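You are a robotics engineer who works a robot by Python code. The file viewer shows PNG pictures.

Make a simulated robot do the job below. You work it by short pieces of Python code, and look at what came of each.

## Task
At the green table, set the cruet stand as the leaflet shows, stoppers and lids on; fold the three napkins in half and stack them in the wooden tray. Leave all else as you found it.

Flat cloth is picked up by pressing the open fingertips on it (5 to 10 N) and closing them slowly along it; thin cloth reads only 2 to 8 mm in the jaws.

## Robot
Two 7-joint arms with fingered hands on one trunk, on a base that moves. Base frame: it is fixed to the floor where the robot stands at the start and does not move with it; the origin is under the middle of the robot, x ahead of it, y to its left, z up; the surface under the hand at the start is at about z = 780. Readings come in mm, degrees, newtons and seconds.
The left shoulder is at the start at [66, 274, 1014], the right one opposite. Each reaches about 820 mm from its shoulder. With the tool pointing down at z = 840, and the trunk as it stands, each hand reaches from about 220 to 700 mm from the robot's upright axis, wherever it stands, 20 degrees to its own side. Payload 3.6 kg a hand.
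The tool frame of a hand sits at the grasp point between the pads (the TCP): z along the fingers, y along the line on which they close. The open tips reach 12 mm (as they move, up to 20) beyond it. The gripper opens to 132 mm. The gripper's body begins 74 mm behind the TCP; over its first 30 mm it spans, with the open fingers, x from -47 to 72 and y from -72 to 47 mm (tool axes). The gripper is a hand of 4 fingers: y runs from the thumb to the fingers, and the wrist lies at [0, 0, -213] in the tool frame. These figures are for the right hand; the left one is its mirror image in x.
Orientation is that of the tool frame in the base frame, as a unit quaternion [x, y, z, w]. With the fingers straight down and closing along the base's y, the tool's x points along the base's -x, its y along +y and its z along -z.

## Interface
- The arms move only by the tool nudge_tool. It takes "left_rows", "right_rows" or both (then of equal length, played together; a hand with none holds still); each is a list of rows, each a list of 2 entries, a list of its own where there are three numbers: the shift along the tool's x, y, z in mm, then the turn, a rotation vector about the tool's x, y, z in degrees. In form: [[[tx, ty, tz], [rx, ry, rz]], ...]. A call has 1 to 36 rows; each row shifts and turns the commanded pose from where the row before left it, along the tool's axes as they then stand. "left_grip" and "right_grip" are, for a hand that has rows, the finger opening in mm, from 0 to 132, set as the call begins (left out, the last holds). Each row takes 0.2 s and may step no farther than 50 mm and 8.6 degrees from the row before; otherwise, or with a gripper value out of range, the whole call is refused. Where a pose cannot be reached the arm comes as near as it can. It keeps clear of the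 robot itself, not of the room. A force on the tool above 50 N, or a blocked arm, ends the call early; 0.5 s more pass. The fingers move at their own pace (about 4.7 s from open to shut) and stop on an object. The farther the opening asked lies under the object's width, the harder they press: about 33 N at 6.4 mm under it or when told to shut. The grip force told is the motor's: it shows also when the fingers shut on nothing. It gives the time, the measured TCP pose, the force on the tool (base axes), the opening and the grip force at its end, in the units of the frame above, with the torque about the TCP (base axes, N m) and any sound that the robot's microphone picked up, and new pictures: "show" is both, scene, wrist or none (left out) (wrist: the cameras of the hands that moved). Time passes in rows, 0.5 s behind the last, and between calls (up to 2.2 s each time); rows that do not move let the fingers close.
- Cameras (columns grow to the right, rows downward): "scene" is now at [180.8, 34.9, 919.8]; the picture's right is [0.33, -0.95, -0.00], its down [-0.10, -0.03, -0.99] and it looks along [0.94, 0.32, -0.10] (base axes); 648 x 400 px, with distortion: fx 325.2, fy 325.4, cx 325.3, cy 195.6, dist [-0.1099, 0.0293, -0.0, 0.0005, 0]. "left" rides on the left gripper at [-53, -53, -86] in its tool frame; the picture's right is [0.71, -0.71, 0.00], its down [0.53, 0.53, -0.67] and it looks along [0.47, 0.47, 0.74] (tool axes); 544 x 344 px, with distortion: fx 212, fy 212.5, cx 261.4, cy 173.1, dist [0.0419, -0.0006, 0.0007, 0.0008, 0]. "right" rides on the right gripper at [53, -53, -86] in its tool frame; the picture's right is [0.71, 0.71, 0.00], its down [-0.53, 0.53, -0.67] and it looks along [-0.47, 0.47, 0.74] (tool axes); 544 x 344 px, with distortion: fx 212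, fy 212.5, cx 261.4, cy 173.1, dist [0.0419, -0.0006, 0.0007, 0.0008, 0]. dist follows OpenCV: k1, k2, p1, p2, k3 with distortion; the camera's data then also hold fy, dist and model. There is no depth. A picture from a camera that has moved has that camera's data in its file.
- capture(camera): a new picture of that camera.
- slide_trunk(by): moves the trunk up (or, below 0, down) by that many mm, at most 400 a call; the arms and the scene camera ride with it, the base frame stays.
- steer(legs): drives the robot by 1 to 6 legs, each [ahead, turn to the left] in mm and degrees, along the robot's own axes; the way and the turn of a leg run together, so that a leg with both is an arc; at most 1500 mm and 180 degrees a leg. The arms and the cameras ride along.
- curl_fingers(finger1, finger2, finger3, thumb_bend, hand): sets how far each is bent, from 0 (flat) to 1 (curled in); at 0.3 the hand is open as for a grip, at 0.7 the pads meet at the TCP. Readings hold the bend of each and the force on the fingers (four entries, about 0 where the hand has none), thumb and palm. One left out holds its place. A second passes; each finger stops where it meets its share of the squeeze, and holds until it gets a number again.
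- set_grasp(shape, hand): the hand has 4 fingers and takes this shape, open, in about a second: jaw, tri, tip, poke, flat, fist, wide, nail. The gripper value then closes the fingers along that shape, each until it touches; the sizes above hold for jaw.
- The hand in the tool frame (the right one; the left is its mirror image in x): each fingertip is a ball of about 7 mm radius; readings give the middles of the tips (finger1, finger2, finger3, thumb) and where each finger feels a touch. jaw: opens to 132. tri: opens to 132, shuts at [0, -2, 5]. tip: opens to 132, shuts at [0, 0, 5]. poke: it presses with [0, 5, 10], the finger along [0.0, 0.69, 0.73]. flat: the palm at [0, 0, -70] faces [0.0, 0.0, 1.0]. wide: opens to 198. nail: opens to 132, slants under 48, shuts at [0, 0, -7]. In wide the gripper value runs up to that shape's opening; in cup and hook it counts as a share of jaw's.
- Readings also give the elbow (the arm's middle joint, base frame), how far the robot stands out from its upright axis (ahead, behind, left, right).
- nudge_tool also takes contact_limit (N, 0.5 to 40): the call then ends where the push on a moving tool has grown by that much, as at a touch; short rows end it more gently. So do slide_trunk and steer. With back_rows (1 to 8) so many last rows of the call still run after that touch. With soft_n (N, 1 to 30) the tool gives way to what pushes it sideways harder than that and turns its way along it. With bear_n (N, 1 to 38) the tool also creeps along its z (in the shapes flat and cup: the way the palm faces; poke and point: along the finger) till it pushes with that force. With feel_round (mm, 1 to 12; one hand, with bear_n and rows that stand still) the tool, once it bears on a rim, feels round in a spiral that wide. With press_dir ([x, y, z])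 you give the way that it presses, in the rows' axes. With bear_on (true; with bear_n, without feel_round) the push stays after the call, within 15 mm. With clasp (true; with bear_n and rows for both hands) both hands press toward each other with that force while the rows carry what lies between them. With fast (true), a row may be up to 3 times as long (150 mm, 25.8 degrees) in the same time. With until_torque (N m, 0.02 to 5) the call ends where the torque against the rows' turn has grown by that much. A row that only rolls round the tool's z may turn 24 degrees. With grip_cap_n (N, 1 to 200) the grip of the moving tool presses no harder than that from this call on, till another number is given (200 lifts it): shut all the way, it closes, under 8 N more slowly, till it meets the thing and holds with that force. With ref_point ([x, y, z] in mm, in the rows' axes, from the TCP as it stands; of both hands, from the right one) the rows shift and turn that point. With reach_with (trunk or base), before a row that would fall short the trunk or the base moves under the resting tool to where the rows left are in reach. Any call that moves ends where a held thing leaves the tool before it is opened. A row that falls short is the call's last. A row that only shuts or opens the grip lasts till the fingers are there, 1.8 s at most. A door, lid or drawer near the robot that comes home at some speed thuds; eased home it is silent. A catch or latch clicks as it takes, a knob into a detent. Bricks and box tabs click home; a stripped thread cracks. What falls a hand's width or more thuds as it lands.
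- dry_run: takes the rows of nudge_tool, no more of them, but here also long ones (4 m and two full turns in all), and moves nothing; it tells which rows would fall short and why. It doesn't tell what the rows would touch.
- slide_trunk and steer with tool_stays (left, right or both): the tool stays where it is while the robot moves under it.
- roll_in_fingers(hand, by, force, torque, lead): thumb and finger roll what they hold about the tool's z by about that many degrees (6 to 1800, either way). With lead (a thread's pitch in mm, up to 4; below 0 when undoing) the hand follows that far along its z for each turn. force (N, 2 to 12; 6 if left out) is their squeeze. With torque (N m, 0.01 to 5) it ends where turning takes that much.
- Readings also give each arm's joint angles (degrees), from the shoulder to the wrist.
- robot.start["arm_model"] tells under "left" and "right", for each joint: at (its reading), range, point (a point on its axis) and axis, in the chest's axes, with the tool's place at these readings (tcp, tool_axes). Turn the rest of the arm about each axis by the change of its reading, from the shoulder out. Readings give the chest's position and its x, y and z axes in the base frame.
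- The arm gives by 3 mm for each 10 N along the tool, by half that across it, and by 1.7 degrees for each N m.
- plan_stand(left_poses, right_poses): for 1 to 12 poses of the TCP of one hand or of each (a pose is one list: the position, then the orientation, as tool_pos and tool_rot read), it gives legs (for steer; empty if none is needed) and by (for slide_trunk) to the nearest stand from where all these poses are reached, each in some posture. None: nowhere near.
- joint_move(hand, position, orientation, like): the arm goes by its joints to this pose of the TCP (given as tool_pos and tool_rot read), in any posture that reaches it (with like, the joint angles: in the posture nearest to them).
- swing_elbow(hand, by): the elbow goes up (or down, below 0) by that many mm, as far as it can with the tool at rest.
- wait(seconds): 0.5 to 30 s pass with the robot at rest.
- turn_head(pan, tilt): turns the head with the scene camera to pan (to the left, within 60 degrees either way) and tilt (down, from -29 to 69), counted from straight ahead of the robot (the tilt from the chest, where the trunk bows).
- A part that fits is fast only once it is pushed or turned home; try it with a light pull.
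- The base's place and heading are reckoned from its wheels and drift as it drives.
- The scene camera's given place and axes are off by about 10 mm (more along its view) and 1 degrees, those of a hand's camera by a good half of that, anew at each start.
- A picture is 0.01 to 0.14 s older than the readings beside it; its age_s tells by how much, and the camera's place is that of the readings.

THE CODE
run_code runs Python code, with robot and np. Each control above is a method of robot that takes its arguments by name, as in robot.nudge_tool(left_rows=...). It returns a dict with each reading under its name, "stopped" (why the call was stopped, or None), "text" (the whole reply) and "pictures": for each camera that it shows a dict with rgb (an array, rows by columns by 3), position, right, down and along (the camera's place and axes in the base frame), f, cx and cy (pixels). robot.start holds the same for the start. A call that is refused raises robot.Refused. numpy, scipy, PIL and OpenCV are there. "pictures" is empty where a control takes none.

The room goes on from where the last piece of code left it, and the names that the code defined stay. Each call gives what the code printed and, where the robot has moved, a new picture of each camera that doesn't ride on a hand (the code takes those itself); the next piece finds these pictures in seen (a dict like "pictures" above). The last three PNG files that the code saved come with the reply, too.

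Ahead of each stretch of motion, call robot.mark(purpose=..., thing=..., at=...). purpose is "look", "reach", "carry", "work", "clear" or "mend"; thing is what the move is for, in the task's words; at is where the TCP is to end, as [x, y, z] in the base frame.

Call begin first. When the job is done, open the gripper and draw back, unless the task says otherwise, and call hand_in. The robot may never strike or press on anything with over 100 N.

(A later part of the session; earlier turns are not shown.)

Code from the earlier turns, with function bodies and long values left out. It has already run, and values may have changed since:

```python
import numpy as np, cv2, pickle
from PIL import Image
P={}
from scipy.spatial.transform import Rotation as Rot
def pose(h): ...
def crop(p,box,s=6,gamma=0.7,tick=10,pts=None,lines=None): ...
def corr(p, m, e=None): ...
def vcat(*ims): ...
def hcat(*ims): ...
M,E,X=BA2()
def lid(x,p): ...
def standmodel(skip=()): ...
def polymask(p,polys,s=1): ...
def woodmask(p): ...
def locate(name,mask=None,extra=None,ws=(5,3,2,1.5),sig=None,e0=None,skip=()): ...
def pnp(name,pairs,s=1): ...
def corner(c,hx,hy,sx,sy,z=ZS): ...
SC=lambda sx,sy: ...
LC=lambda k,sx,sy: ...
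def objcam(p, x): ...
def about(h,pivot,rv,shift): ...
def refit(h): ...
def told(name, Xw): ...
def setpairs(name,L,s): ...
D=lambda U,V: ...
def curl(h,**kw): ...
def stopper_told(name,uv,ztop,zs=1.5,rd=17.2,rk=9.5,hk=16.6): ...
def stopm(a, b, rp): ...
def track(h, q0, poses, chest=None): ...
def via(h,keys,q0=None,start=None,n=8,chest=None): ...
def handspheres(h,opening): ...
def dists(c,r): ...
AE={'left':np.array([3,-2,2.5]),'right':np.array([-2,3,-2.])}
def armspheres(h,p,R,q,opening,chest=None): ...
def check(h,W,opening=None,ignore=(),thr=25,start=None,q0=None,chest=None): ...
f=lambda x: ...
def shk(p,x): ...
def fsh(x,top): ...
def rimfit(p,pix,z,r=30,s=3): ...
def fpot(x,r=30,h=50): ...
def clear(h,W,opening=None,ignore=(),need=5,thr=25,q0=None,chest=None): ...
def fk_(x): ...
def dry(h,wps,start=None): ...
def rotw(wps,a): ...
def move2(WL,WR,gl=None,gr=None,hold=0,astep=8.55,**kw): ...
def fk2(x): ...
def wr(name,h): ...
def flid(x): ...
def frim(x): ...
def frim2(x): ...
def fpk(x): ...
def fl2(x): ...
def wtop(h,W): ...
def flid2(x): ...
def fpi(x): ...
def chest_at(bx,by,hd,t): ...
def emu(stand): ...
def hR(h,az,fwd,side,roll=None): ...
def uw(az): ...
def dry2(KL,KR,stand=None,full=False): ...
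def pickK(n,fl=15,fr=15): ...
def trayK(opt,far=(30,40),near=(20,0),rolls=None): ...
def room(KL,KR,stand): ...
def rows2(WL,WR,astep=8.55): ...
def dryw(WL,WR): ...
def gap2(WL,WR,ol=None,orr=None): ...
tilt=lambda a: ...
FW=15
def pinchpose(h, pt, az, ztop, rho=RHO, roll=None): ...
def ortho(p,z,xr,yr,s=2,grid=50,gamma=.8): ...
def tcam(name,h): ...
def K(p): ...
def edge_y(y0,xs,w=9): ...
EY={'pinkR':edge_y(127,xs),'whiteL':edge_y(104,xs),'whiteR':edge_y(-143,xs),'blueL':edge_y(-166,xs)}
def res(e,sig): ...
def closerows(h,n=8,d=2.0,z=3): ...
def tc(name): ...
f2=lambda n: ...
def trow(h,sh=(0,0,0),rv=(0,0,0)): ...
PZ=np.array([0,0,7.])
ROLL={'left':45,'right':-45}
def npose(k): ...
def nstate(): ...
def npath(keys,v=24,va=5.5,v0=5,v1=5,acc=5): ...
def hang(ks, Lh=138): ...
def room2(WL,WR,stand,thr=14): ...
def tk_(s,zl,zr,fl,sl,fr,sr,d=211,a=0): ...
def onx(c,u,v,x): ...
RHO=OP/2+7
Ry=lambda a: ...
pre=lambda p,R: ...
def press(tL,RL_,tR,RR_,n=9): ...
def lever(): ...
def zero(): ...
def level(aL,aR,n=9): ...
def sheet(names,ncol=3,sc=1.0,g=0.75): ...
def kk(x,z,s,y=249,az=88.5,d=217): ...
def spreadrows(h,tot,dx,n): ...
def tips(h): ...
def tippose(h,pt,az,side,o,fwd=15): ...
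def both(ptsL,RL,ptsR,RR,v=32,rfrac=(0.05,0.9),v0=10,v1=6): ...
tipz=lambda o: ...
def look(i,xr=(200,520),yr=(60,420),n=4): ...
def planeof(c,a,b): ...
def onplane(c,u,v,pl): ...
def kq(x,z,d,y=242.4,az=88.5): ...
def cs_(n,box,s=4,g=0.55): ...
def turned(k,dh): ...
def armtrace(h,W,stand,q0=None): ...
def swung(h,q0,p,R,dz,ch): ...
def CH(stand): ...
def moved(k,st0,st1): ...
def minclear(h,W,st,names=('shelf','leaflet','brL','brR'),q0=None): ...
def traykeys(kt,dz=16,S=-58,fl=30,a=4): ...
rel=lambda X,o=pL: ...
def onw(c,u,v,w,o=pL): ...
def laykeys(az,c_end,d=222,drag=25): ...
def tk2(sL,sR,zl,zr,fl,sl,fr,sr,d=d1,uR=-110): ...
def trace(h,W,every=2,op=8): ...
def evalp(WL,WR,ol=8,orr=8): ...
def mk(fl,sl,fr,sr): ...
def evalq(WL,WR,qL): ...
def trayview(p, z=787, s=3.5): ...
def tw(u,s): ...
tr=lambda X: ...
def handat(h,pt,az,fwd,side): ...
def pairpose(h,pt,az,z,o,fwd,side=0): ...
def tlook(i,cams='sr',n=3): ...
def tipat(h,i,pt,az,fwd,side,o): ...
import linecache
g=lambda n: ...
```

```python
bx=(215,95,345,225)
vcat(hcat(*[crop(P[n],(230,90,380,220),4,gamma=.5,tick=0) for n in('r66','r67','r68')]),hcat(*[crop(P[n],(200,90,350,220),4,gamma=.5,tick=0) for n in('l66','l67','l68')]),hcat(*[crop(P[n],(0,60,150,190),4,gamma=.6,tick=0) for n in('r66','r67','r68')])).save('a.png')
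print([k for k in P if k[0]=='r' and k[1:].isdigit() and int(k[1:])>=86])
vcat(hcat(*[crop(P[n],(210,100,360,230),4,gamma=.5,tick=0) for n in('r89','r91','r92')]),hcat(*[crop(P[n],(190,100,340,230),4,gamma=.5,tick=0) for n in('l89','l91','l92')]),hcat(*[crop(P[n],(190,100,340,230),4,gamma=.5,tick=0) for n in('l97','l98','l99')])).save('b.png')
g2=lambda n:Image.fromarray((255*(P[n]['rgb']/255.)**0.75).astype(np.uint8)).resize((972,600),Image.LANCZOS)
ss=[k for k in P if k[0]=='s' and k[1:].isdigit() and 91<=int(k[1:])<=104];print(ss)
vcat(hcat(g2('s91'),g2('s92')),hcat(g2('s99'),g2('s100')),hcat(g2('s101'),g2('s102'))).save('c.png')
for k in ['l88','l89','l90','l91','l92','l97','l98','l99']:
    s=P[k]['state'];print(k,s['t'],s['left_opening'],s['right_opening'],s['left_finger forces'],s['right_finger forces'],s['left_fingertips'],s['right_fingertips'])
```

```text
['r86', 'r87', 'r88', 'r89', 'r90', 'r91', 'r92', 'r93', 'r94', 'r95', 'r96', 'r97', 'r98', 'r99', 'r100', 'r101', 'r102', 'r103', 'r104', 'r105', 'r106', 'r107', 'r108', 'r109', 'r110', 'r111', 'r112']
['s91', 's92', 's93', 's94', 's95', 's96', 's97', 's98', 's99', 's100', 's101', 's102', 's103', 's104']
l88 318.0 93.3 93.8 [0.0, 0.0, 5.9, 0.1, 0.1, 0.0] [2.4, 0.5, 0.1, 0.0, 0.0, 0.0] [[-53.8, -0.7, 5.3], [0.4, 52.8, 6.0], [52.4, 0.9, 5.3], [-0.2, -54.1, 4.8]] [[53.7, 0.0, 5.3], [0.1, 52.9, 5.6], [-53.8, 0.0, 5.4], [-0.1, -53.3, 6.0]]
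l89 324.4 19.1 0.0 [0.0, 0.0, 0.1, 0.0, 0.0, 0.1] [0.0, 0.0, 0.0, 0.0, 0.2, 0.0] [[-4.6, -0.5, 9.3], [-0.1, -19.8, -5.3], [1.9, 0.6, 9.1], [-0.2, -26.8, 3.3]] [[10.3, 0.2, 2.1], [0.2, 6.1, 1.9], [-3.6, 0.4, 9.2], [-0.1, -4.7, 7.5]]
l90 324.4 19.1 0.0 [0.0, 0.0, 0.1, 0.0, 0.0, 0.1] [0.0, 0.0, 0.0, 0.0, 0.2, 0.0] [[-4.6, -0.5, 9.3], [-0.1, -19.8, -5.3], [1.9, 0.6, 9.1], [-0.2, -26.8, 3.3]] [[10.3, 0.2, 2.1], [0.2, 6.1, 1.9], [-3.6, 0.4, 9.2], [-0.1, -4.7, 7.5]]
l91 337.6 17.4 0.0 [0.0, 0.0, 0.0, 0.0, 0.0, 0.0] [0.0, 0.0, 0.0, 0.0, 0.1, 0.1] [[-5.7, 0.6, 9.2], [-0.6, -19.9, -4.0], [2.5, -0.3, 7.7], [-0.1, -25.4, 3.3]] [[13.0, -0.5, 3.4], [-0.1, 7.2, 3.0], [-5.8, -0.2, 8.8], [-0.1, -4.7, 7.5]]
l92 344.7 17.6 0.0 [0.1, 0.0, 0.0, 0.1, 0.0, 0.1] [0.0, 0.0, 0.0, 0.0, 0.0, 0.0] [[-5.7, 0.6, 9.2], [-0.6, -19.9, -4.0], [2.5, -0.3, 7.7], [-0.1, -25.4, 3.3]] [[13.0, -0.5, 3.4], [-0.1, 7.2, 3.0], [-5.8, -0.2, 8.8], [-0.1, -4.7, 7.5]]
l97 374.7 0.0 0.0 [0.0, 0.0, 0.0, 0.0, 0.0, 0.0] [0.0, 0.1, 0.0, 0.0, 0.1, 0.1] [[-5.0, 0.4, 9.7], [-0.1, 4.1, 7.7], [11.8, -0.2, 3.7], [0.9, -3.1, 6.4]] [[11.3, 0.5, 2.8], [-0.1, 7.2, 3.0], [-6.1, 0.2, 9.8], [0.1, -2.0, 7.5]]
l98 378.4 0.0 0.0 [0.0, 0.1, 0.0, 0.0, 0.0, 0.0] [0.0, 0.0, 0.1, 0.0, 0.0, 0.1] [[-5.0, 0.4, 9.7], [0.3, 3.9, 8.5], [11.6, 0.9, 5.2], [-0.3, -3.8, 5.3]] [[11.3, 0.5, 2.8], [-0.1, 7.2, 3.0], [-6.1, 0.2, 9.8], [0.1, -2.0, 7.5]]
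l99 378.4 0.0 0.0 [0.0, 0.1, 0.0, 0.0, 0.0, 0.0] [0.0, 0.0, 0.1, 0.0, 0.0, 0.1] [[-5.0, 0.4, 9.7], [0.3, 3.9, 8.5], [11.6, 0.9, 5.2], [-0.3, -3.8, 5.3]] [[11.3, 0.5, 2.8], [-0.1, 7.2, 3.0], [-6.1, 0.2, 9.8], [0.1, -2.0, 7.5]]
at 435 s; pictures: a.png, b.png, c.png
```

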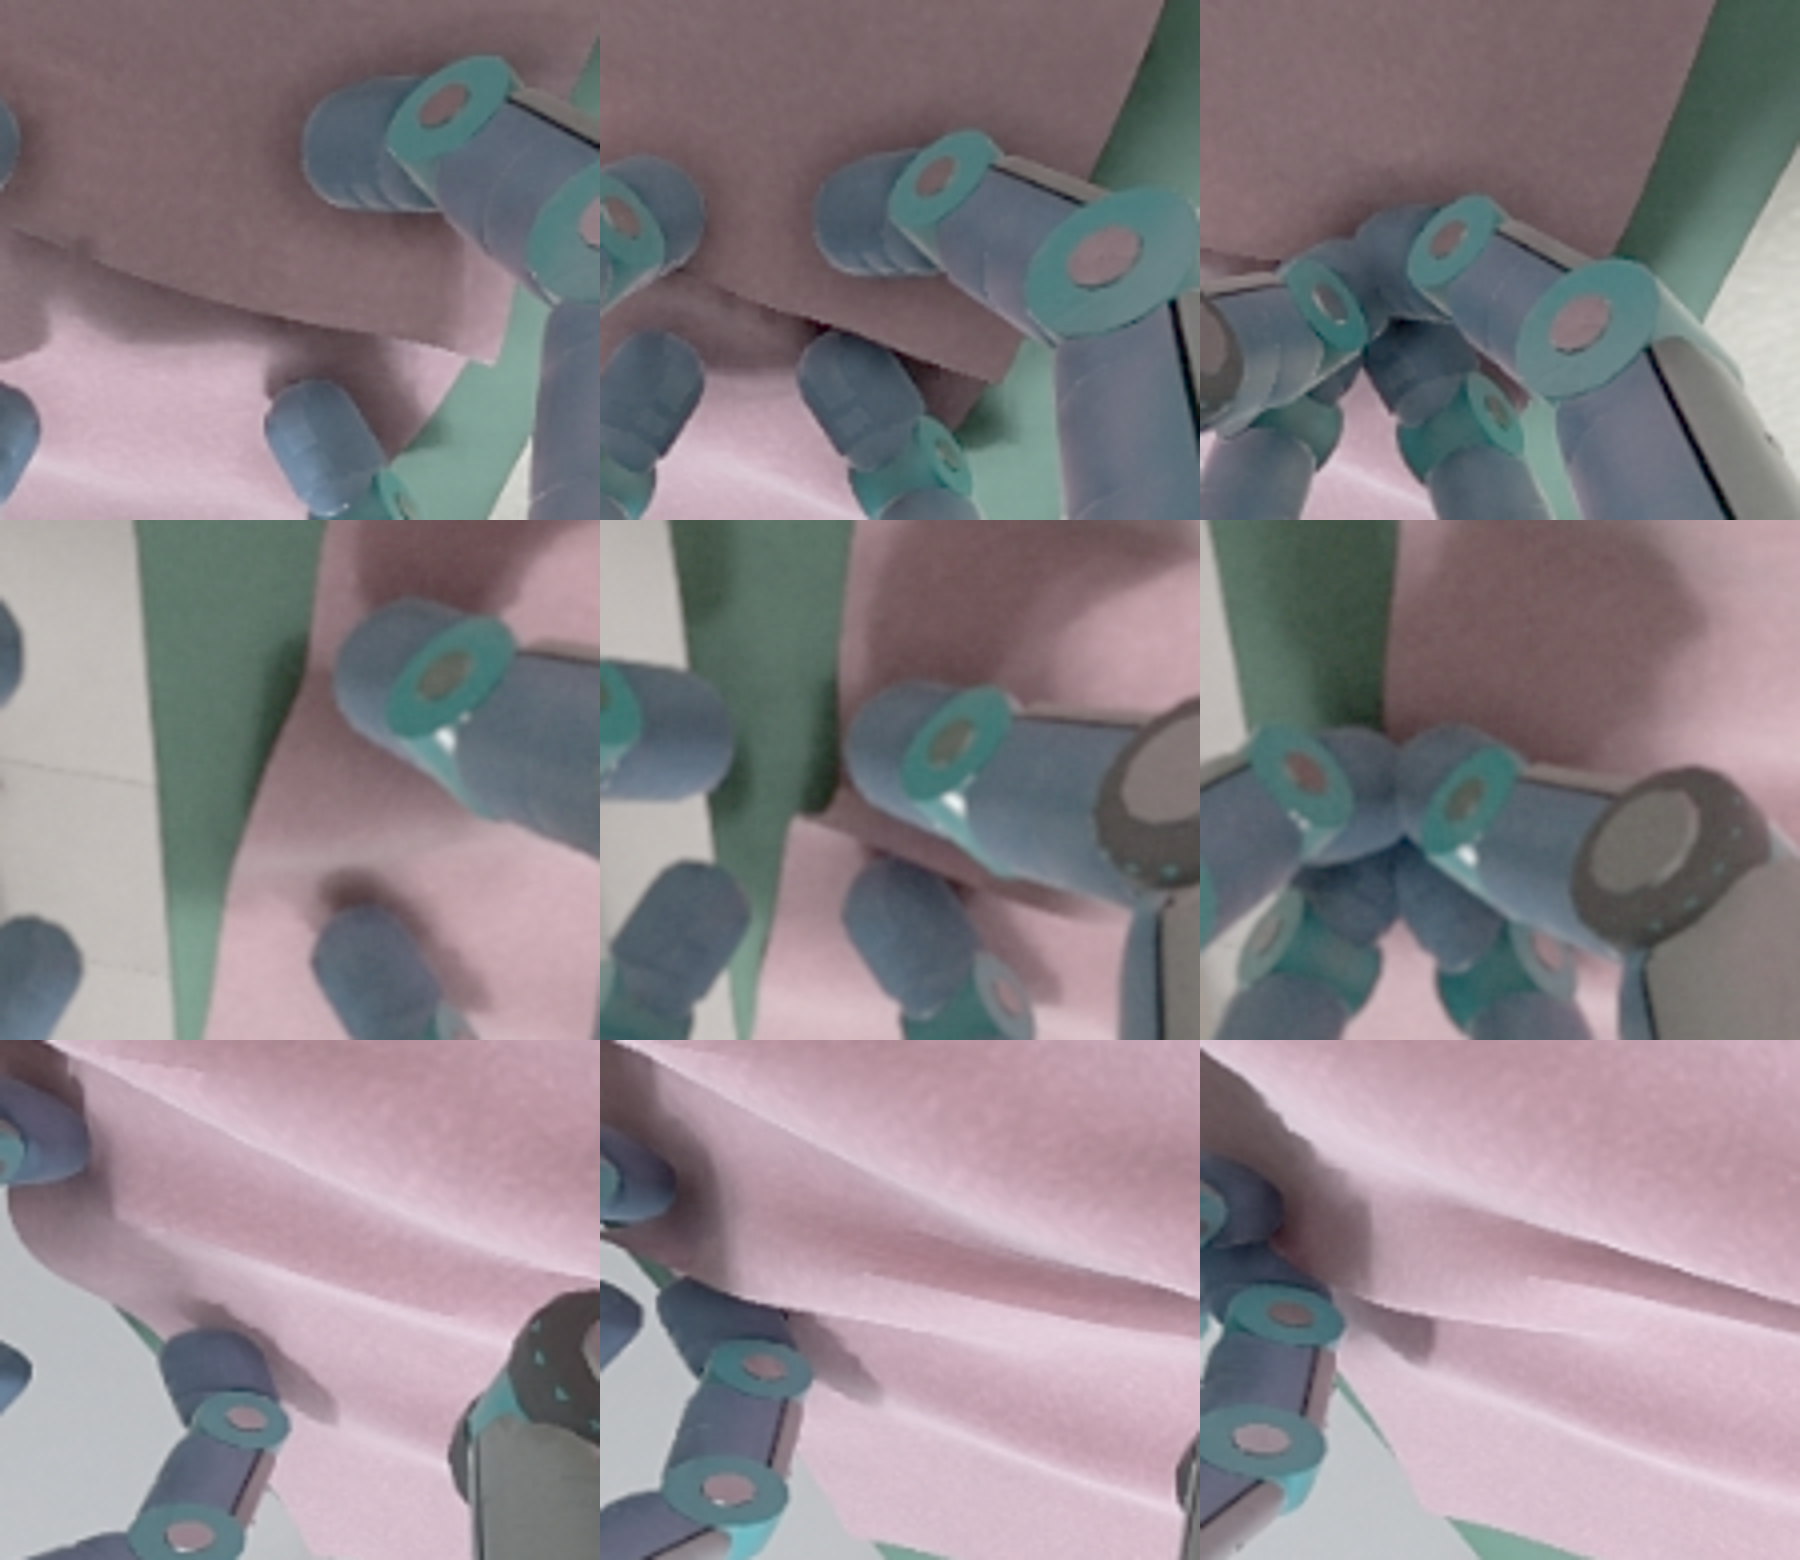

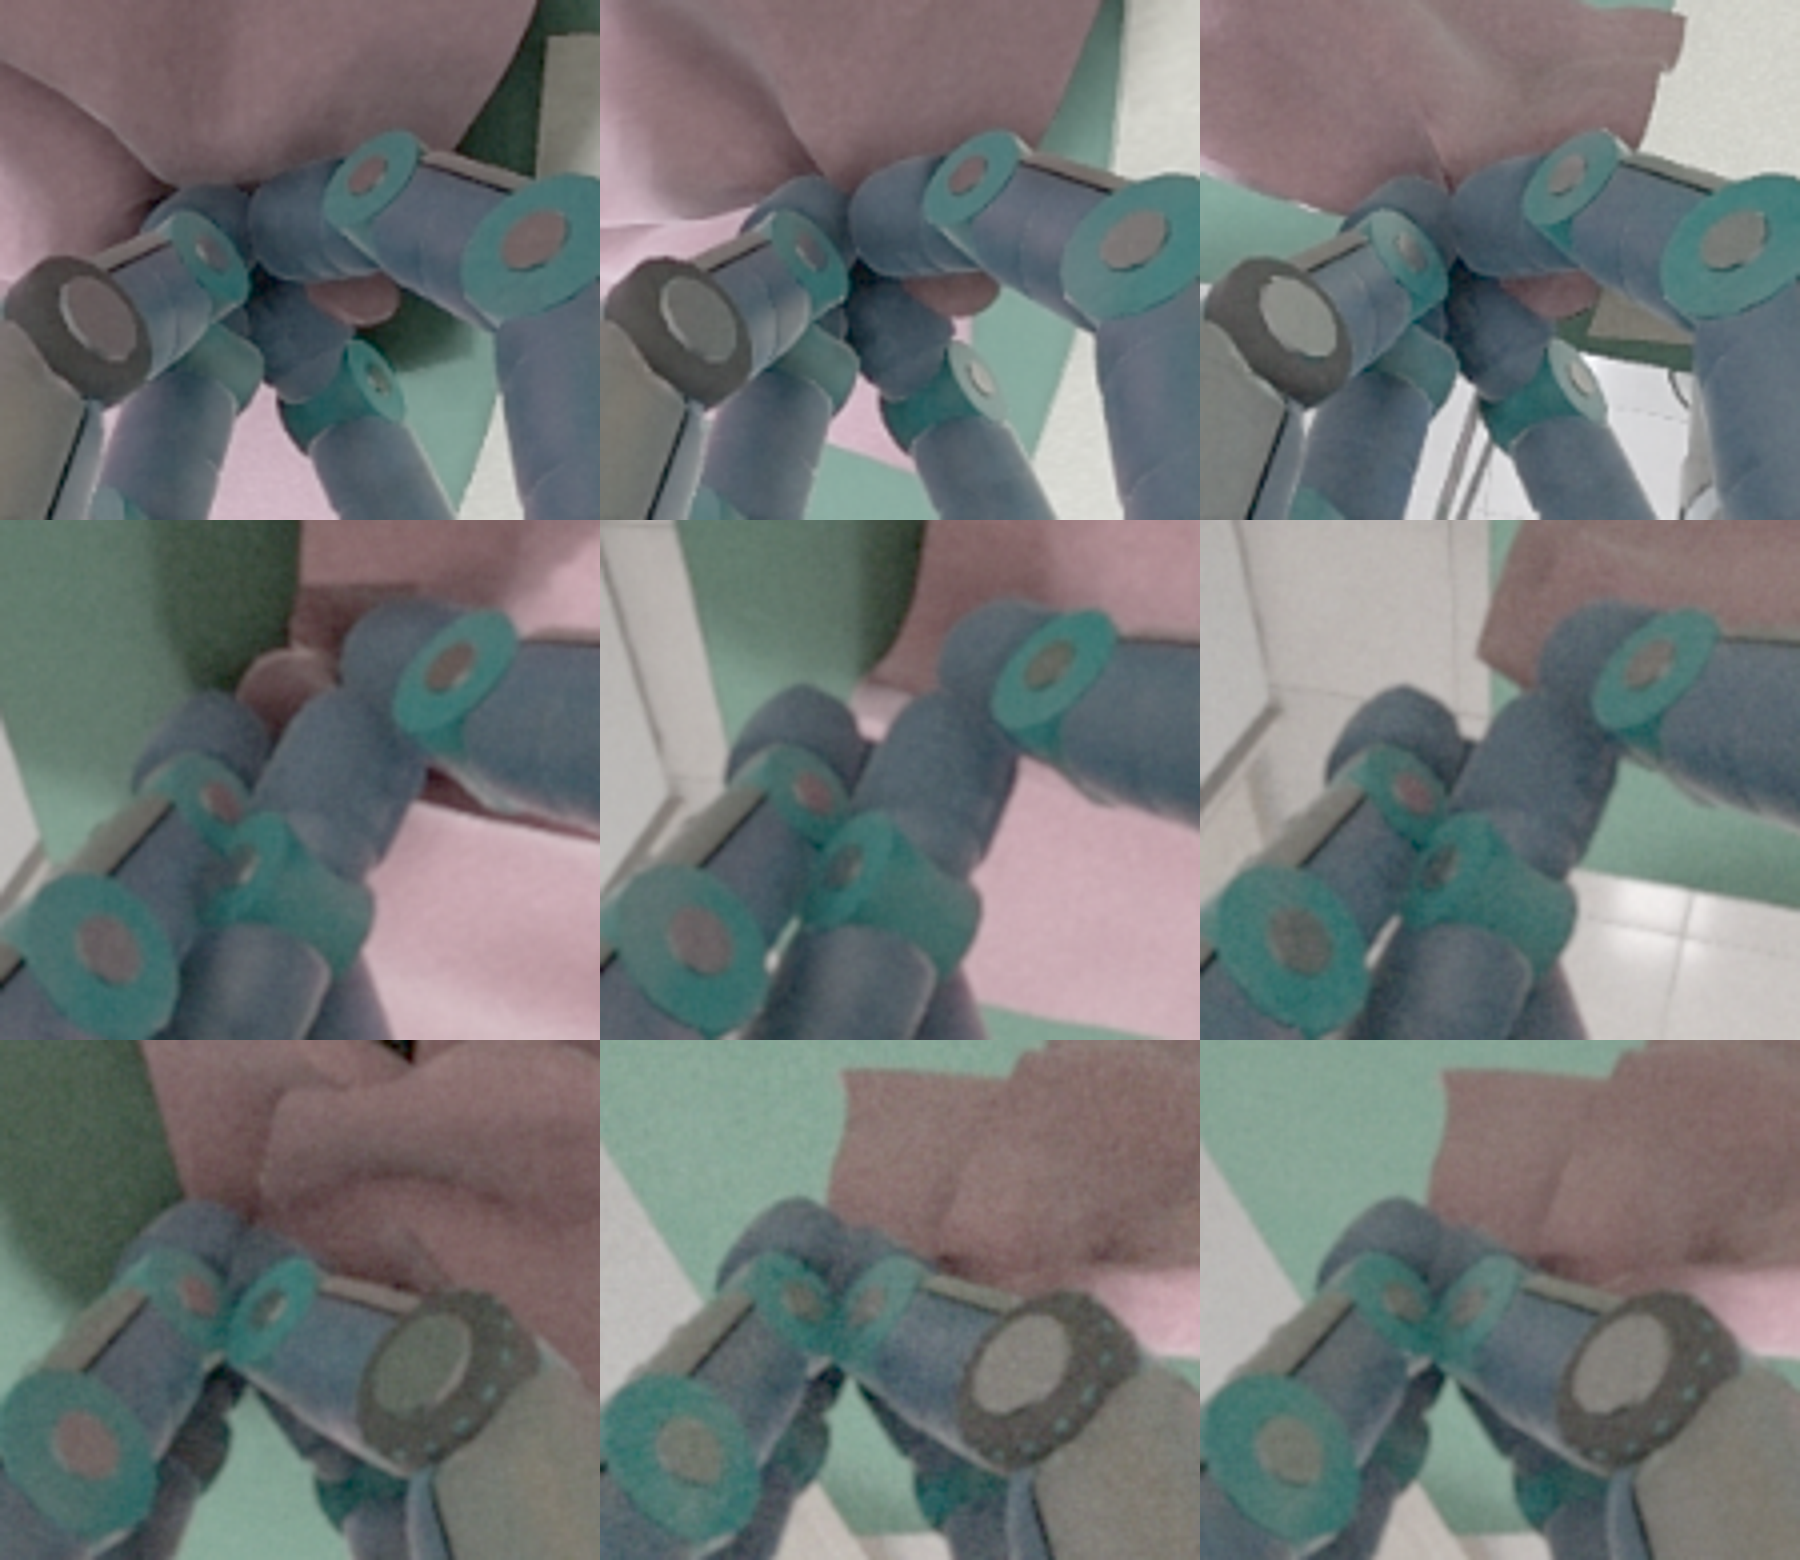

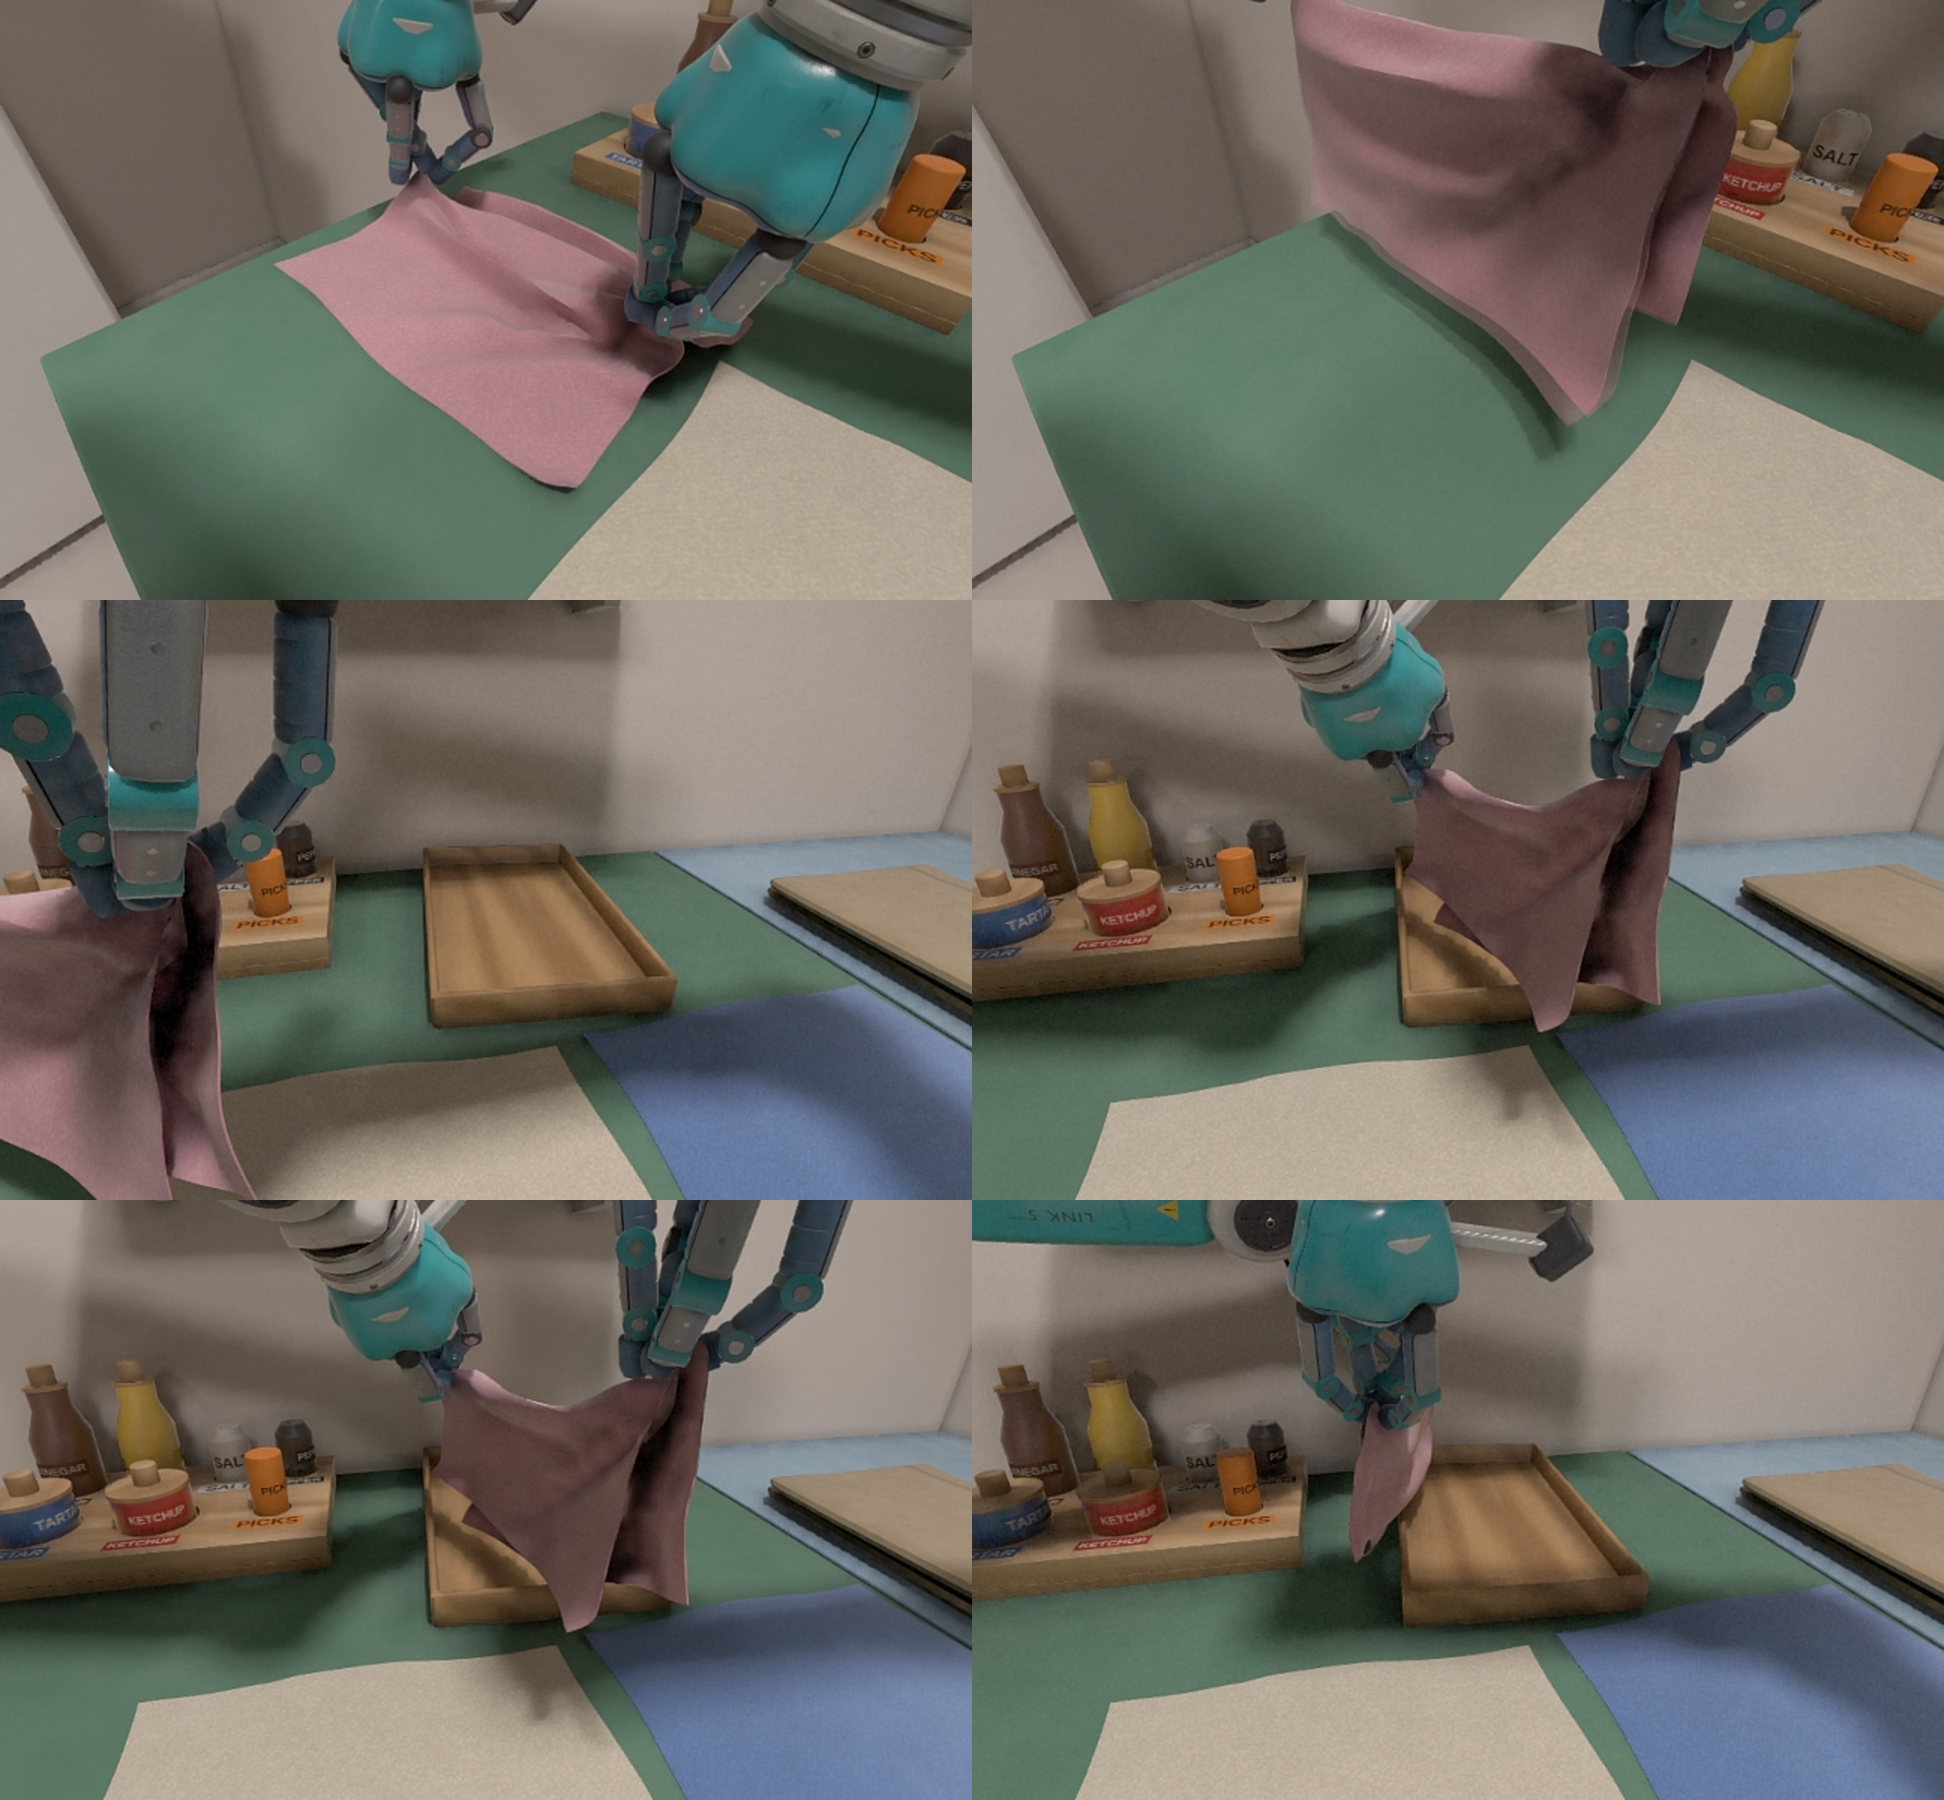

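```python
def tipsP(n,h):
    s=P[n]['state'];R=Rot.from_quat(s[h+'_tool_rot']);return (np.array(s[h+'_tool_pos'])+AE[h]+R.apply(s[h+'_fingertips'])).round(1)
for n in('l61','l62','l65','l66','l67','l68','l88','l89'):
    s=P[n]['state'];print(n,'L far/near',tipsP(n,'left')[[3,2]].tolist(),'R far/near',tipsP(n,'right')[[0,1]].tolist(),s['left_wrist_force'],s['left_torque'],s['right_wrist_force'],s['right_torque'])
vcat(hcat(*[ortho(tc(n),781,(100,330),(300,400),3,grid=25) for n in('l61','l62','l65','l66','l67','l68')]),hcat(*[ortho(tc(n),781,(100,330),(100,200),3,grid=25) for n in('r61','r62','r65','r66','r67','r68')])).save('a.png')
hcat(*[ortho(corr(P[n],M['scene'],E['s53']),781,(200,500),(80,400),2.6,grid=25) for n in('s88','s89')]).save('b.png')
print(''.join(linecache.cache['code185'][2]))
```

```text
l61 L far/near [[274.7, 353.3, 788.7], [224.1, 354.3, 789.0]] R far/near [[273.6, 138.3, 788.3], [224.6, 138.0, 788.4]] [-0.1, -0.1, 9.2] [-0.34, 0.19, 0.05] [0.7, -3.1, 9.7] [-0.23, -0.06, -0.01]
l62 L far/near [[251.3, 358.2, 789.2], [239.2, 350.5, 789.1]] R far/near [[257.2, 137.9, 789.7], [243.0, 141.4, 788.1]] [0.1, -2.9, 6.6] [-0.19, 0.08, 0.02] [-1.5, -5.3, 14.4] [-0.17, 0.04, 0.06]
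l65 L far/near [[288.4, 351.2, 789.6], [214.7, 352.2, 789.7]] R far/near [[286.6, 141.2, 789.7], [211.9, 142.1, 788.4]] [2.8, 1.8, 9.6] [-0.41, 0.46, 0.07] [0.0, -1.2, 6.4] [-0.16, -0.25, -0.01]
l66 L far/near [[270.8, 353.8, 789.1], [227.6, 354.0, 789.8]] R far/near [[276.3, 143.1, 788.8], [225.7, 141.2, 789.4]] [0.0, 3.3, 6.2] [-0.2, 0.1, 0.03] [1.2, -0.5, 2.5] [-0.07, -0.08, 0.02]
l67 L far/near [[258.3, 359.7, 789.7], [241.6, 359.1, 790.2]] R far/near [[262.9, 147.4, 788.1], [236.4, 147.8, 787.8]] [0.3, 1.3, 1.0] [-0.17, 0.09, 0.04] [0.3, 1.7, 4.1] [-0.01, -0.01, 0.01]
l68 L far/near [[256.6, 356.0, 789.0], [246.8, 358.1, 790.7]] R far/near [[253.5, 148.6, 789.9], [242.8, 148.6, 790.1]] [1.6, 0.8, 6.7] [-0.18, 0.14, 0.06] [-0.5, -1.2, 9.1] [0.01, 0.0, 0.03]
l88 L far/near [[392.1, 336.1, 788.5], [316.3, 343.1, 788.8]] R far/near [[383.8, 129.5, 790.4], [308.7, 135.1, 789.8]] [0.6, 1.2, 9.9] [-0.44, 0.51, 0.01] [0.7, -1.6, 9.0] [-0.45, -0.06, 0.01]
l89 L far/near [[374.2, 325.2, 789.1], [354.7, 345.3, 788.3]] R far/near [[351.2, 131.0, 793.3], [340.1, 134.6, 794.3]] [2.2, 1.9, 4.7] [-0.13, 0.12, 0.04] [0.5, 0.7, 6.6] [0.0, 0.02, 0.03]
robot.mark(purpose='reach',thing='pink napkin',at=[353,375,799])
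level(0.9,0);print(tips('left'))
at 435 s; pictures: a.png, b.png
```

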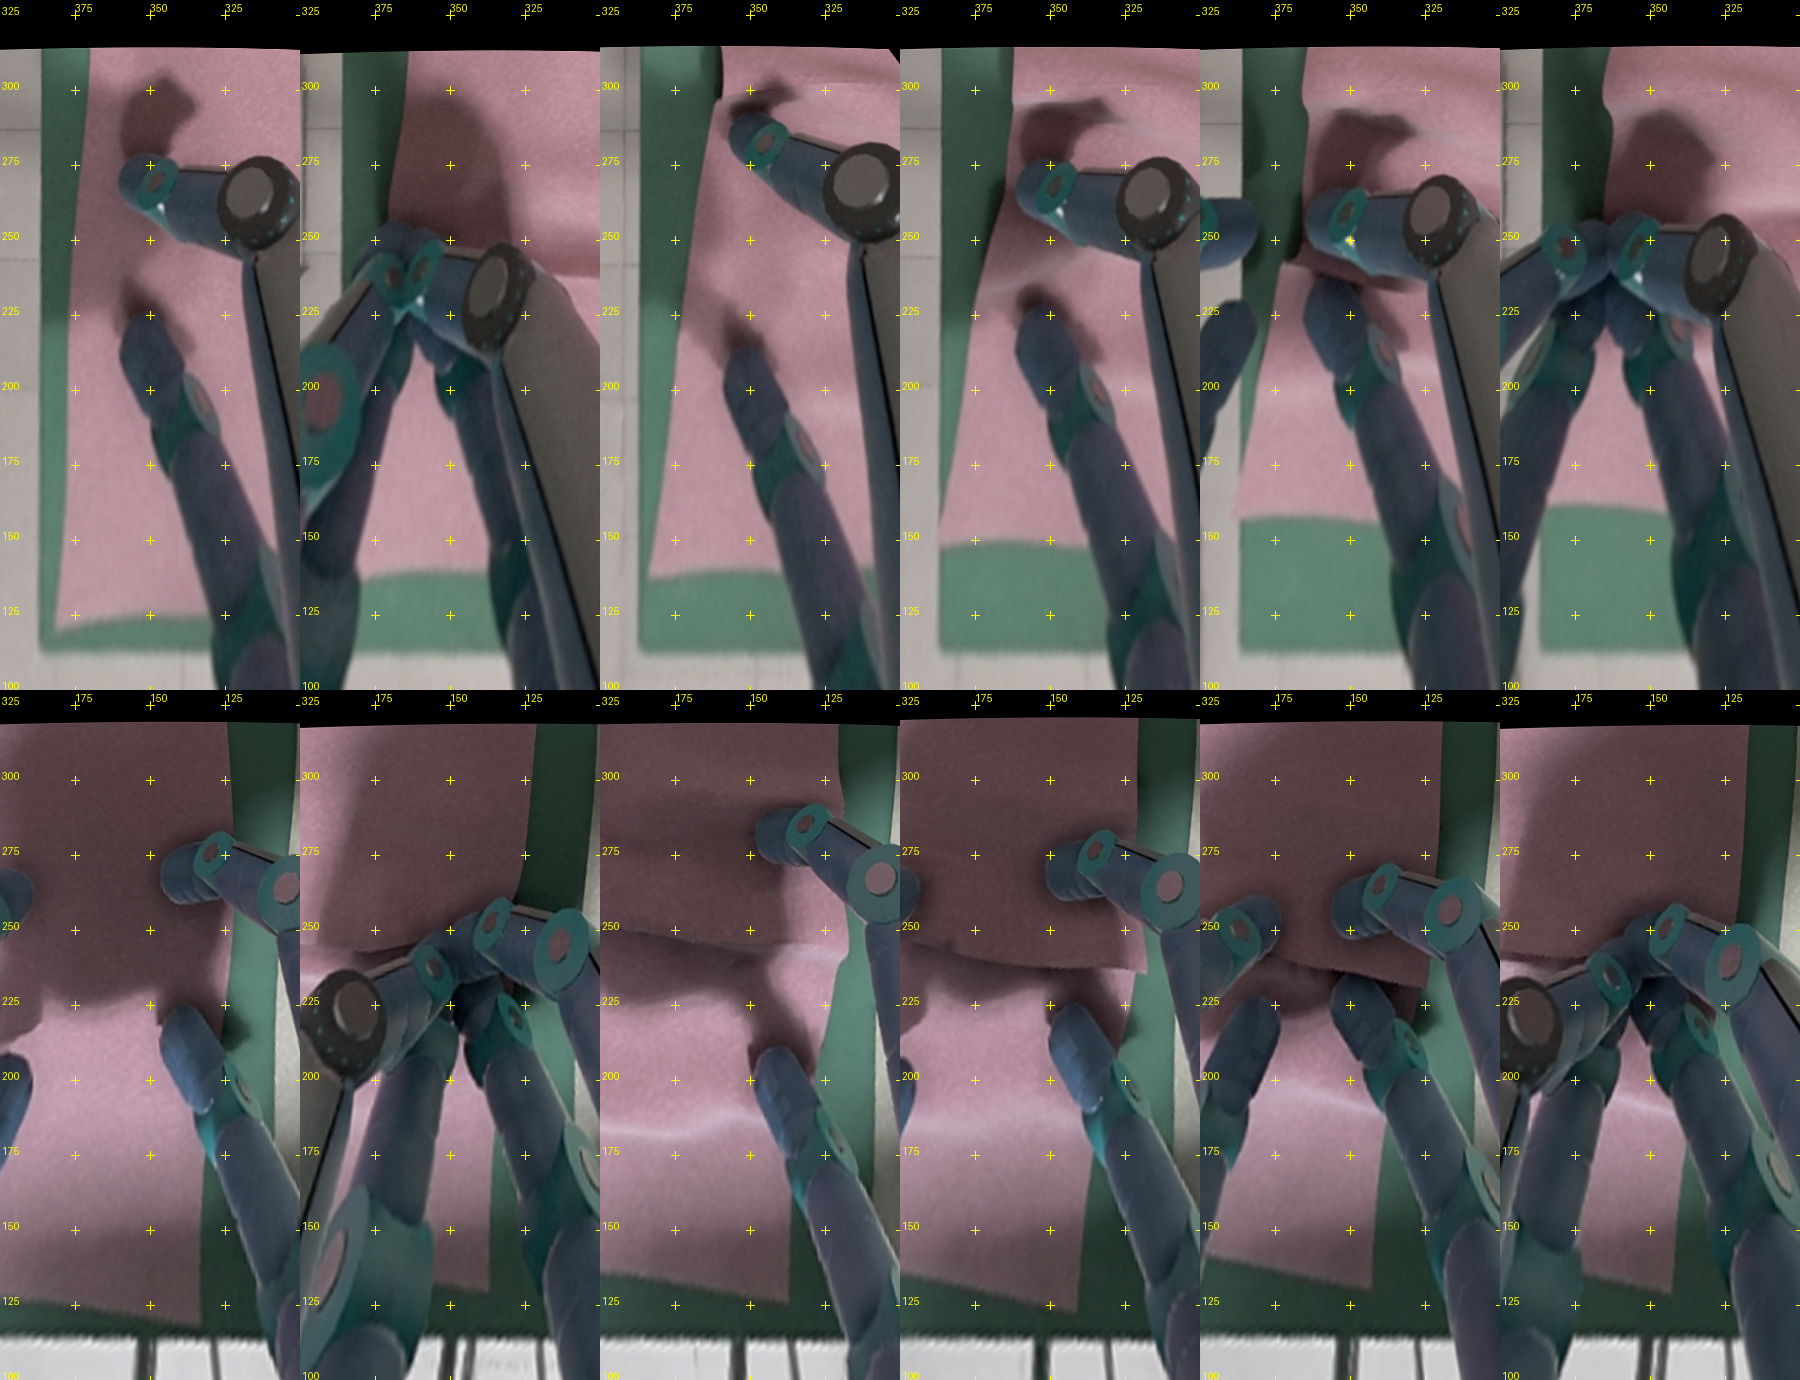

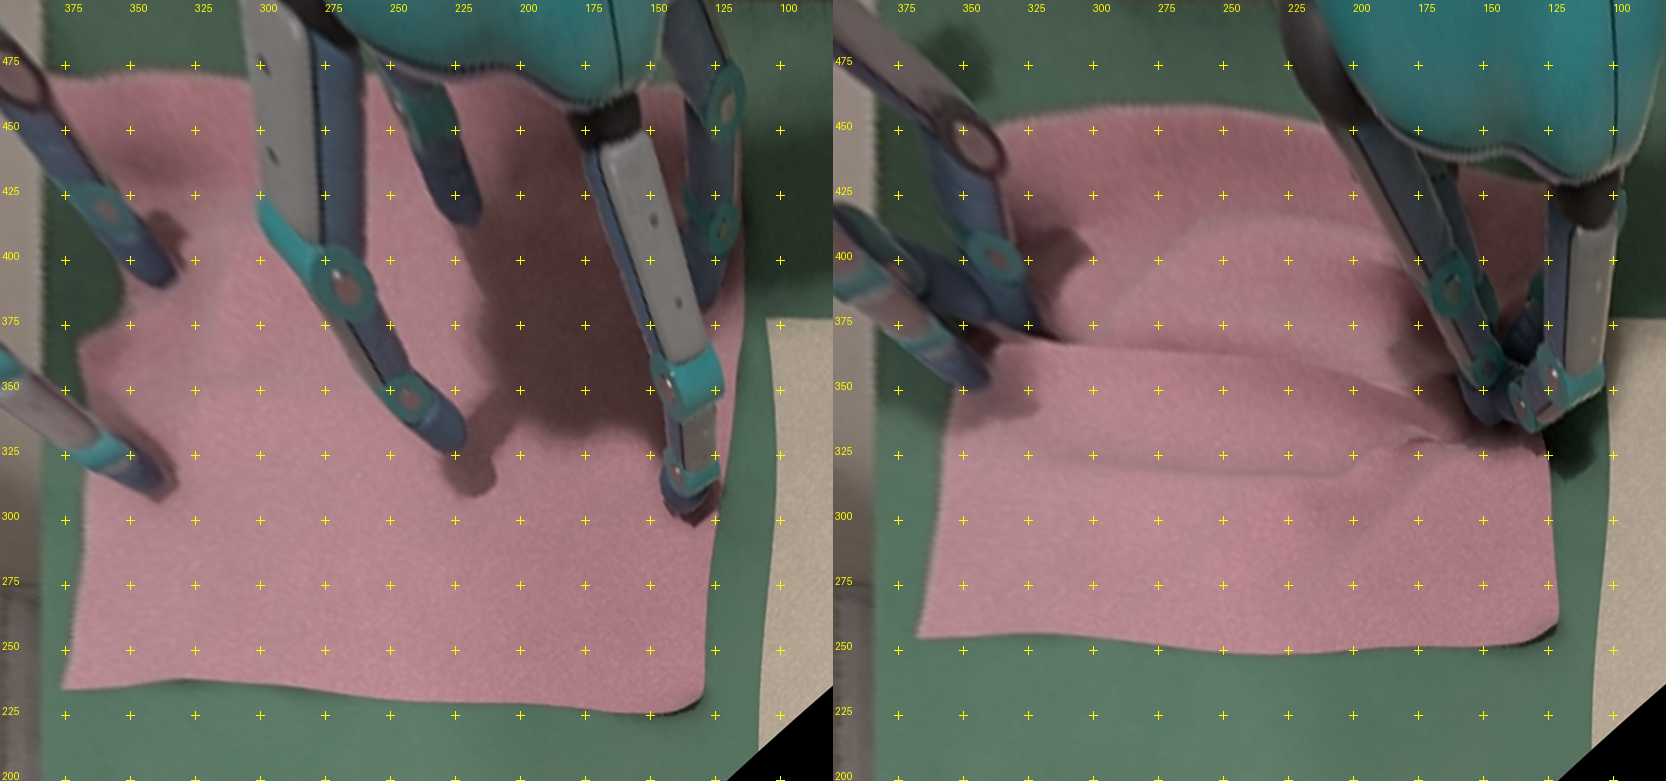

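```python
OP=88;AZ=89.5
tL,RL_=pinchpose('left',(251,90),AZ,781,OP/2+7,45);tR,RR_=pinchpose('right',(248,-130),AZ,781,OP/2+7,-45)
print(tL,tR)
pl,pr=pose('left')[0],pose('right')[0]
WL,WR=both([[450,-30,905],[335,75,885],tL+[0,0,46]],RL_,[[325,-185,882],[275,-135,868],tR+[0,0,46]],RR_,v=34,rfrac=(0.05,0.92),v1=6)
print(len(WL),evalp(WL,WR,OP,OP));dryw(WL,WR)
trace('left',WL,3);trace('right',WR,3)
print(dry2([(tL+[0,0,46],RL_),(tL,RL_),(tL+[0,-33,-9],RL_)],[(tR+[0,0,46],RR_),(tR,RR_),(tR+[0,-33,-9],RR_)]))
```

```text
[247.99 124.54 799.66] [252.79 -98.96 802.46]
15 ({'l': ({}, 'err', 0.0, 'j4', 102, 'j6', 79, 114), 'r': ({}, 'err', 0.0, 'j4', 113, 'j6', 76, 81)}, (97, 'body', 'finger', 0))
15 rows: every row is in reach
0 [526. -72. 902.] wr [ 381.  -14. 1046.] el [ 377.  275. 1037.] shelf 82 wrist [  74.   32.  -67.  102. -148.   80.   -8.] 0.0
3 [465. -40. 905.] wr [ 332.  -14. 1070.] el [ 376.  270. 1033.] shelf 90 cam [  73.   31.  -64.  112. -142.   99.    5.] 0.0
6 [398.  16. 900.] wr [ 299.    2. 1088.] el [ 375.  275. 1029.] shelf 112 cam [  72.   31.  -61.  120. -127.  115.   26.] 0.0
9 [335.  75. 885.] wr [ 284.   32. 1087.] el [ 378.  303. 1048.] shelf 118 fore [  74.   38.  -64.  127. -106.  115.   52.] 0.0
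12 [269. 115. 857.] wr [ 269.   60. 1063.] el [ 366.  328. 1016.] shelf 147 fore [ 66.  40. -64. 134. -96. 114.  72.] 0.0
14 [248. 125. 846.] wr [ 248.   69. 1051.] el [ 361.  331. 1005.] shelf 162 fore [ 64.  40. -66. 138. -98. 114.  76.] 0.0
0 [ 373. -212.  887.] wr [ 322. -233. 1093.] el [ 178. -484. 1083.] shelf 133 wrist [ 76.  49. -66. 114.  75. -82. -92.] 0.0
3 [ 339. -195.  884.] wr [ 296. -228. 1090.] el [ 173. -490. 1080.] shelf 159 wrist [  75.   50.  -66.  120.   77.  -80. -103.] 0.0
6 [ 309. -171.  879.] wr [ 276. -216. 1085.] el [ 175. -487. 1076.] shelf 178 wrist [  74.   49.  -67.  124.   79.  -78. -114.] 0.0
9 [ 282. -144.  871.] wr [ 264. -195. 1077.] el [ 185. -474. 1069.] shelf 192 wrist [  75.   46.  -68.  125.   81.  -77. -126.] 0.0
12 [ 261. -114.  858.] wr [ 258. -169. 1063.] el [ 200. -452. 1059.] shelf 200 wrist [  75.   41.  -71.  125.   81.  -77. -138.] 0.0
14 [253. -99. 848.] wr [ 252. -154. 1054.] el [ 207. -440. 1051.] shelf 208 wrist [  75.   38.  -72.  124.   80.  -77. -138.] 0.0
every row is in reach
at 435 s; pictures: scene
```

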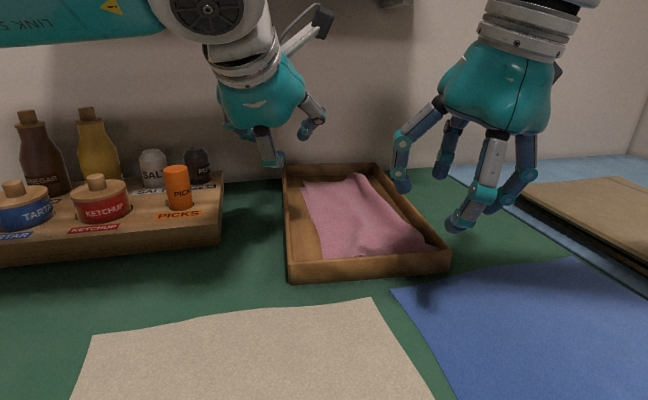

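```python
am=robot.start['arm_model']['left']
print(am['range'])
robot.mark(purpose='reach',thing='white napkin',at=[round(float(v)) for v in tL])
r=move2(WL,WR,gl=OP,gr=OP,hold=1,grip_cap_n=200)
look(113,None,n=5)
hcat(ortho(tc('l113'),781,(100,400),(-170,140),3,grid=25),ortho(tc('r113'),781,(100,400),(-170,140),3,grid=25)).save('o.png')
print(tips('left'),tips('right'))
```

```text
[[-66.0, 170.0], [-23.0, 147.0], [-147.0, 147.0], [2.0, 144.0], [-164.0, 164.0], [-115.0, 115.0], [-172.0, 172.0]]
t 437.9 stopped None
left [247.8, 125.1, 846.6] [-0.373, 0.918, 0.124, 0.052] F [1.0, 0.3, 1.0] T [-0.08, 0.15, 0.04] open 86.8 g 0.0 ff [0.0, 0.0, 0.1, 0.0, 0.0, 0.0] q [79.7, 43.9, -80.5, 138.0, -92.9, 97.9, 77.8] elb [379.9, 324.2, 1085.2]
right [252.0, -98.5, 848.9] [0.913, -0.385, -0.051, -0.122] F [-0.1, 0.4, -0.7] T [-0.04, -0.02, 0.02] open 88.0 g 0.1 ff [0.0, 0.0, 0.0, 0.1, 0.0, 0.0] q [74.8, 38.4, -71.9, 124.7, 79.9, -76.5, -137.5] elb [205.9, -440.1, 1052.9]
["left joints allow a turn about the tool's z of: [250.0, -90.0]", "right joints allow a turn about the tool's z of: [320.0, -30.0]"]
[[287.6 159.1 855. ]
 [215.3 160.7 855.1]
 [213.8  91.4 835.2]
 [286.3  89.6 835. ]] [[ 283.1 -130.   835.4]
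 [ 210.8 -128.6  835.8]
 [ 212.2  -59.9  854.5]
 [ 283.8  -60.2  852.3]]
at 438 s; pictures: scene, h.png, s.png, o.png
```

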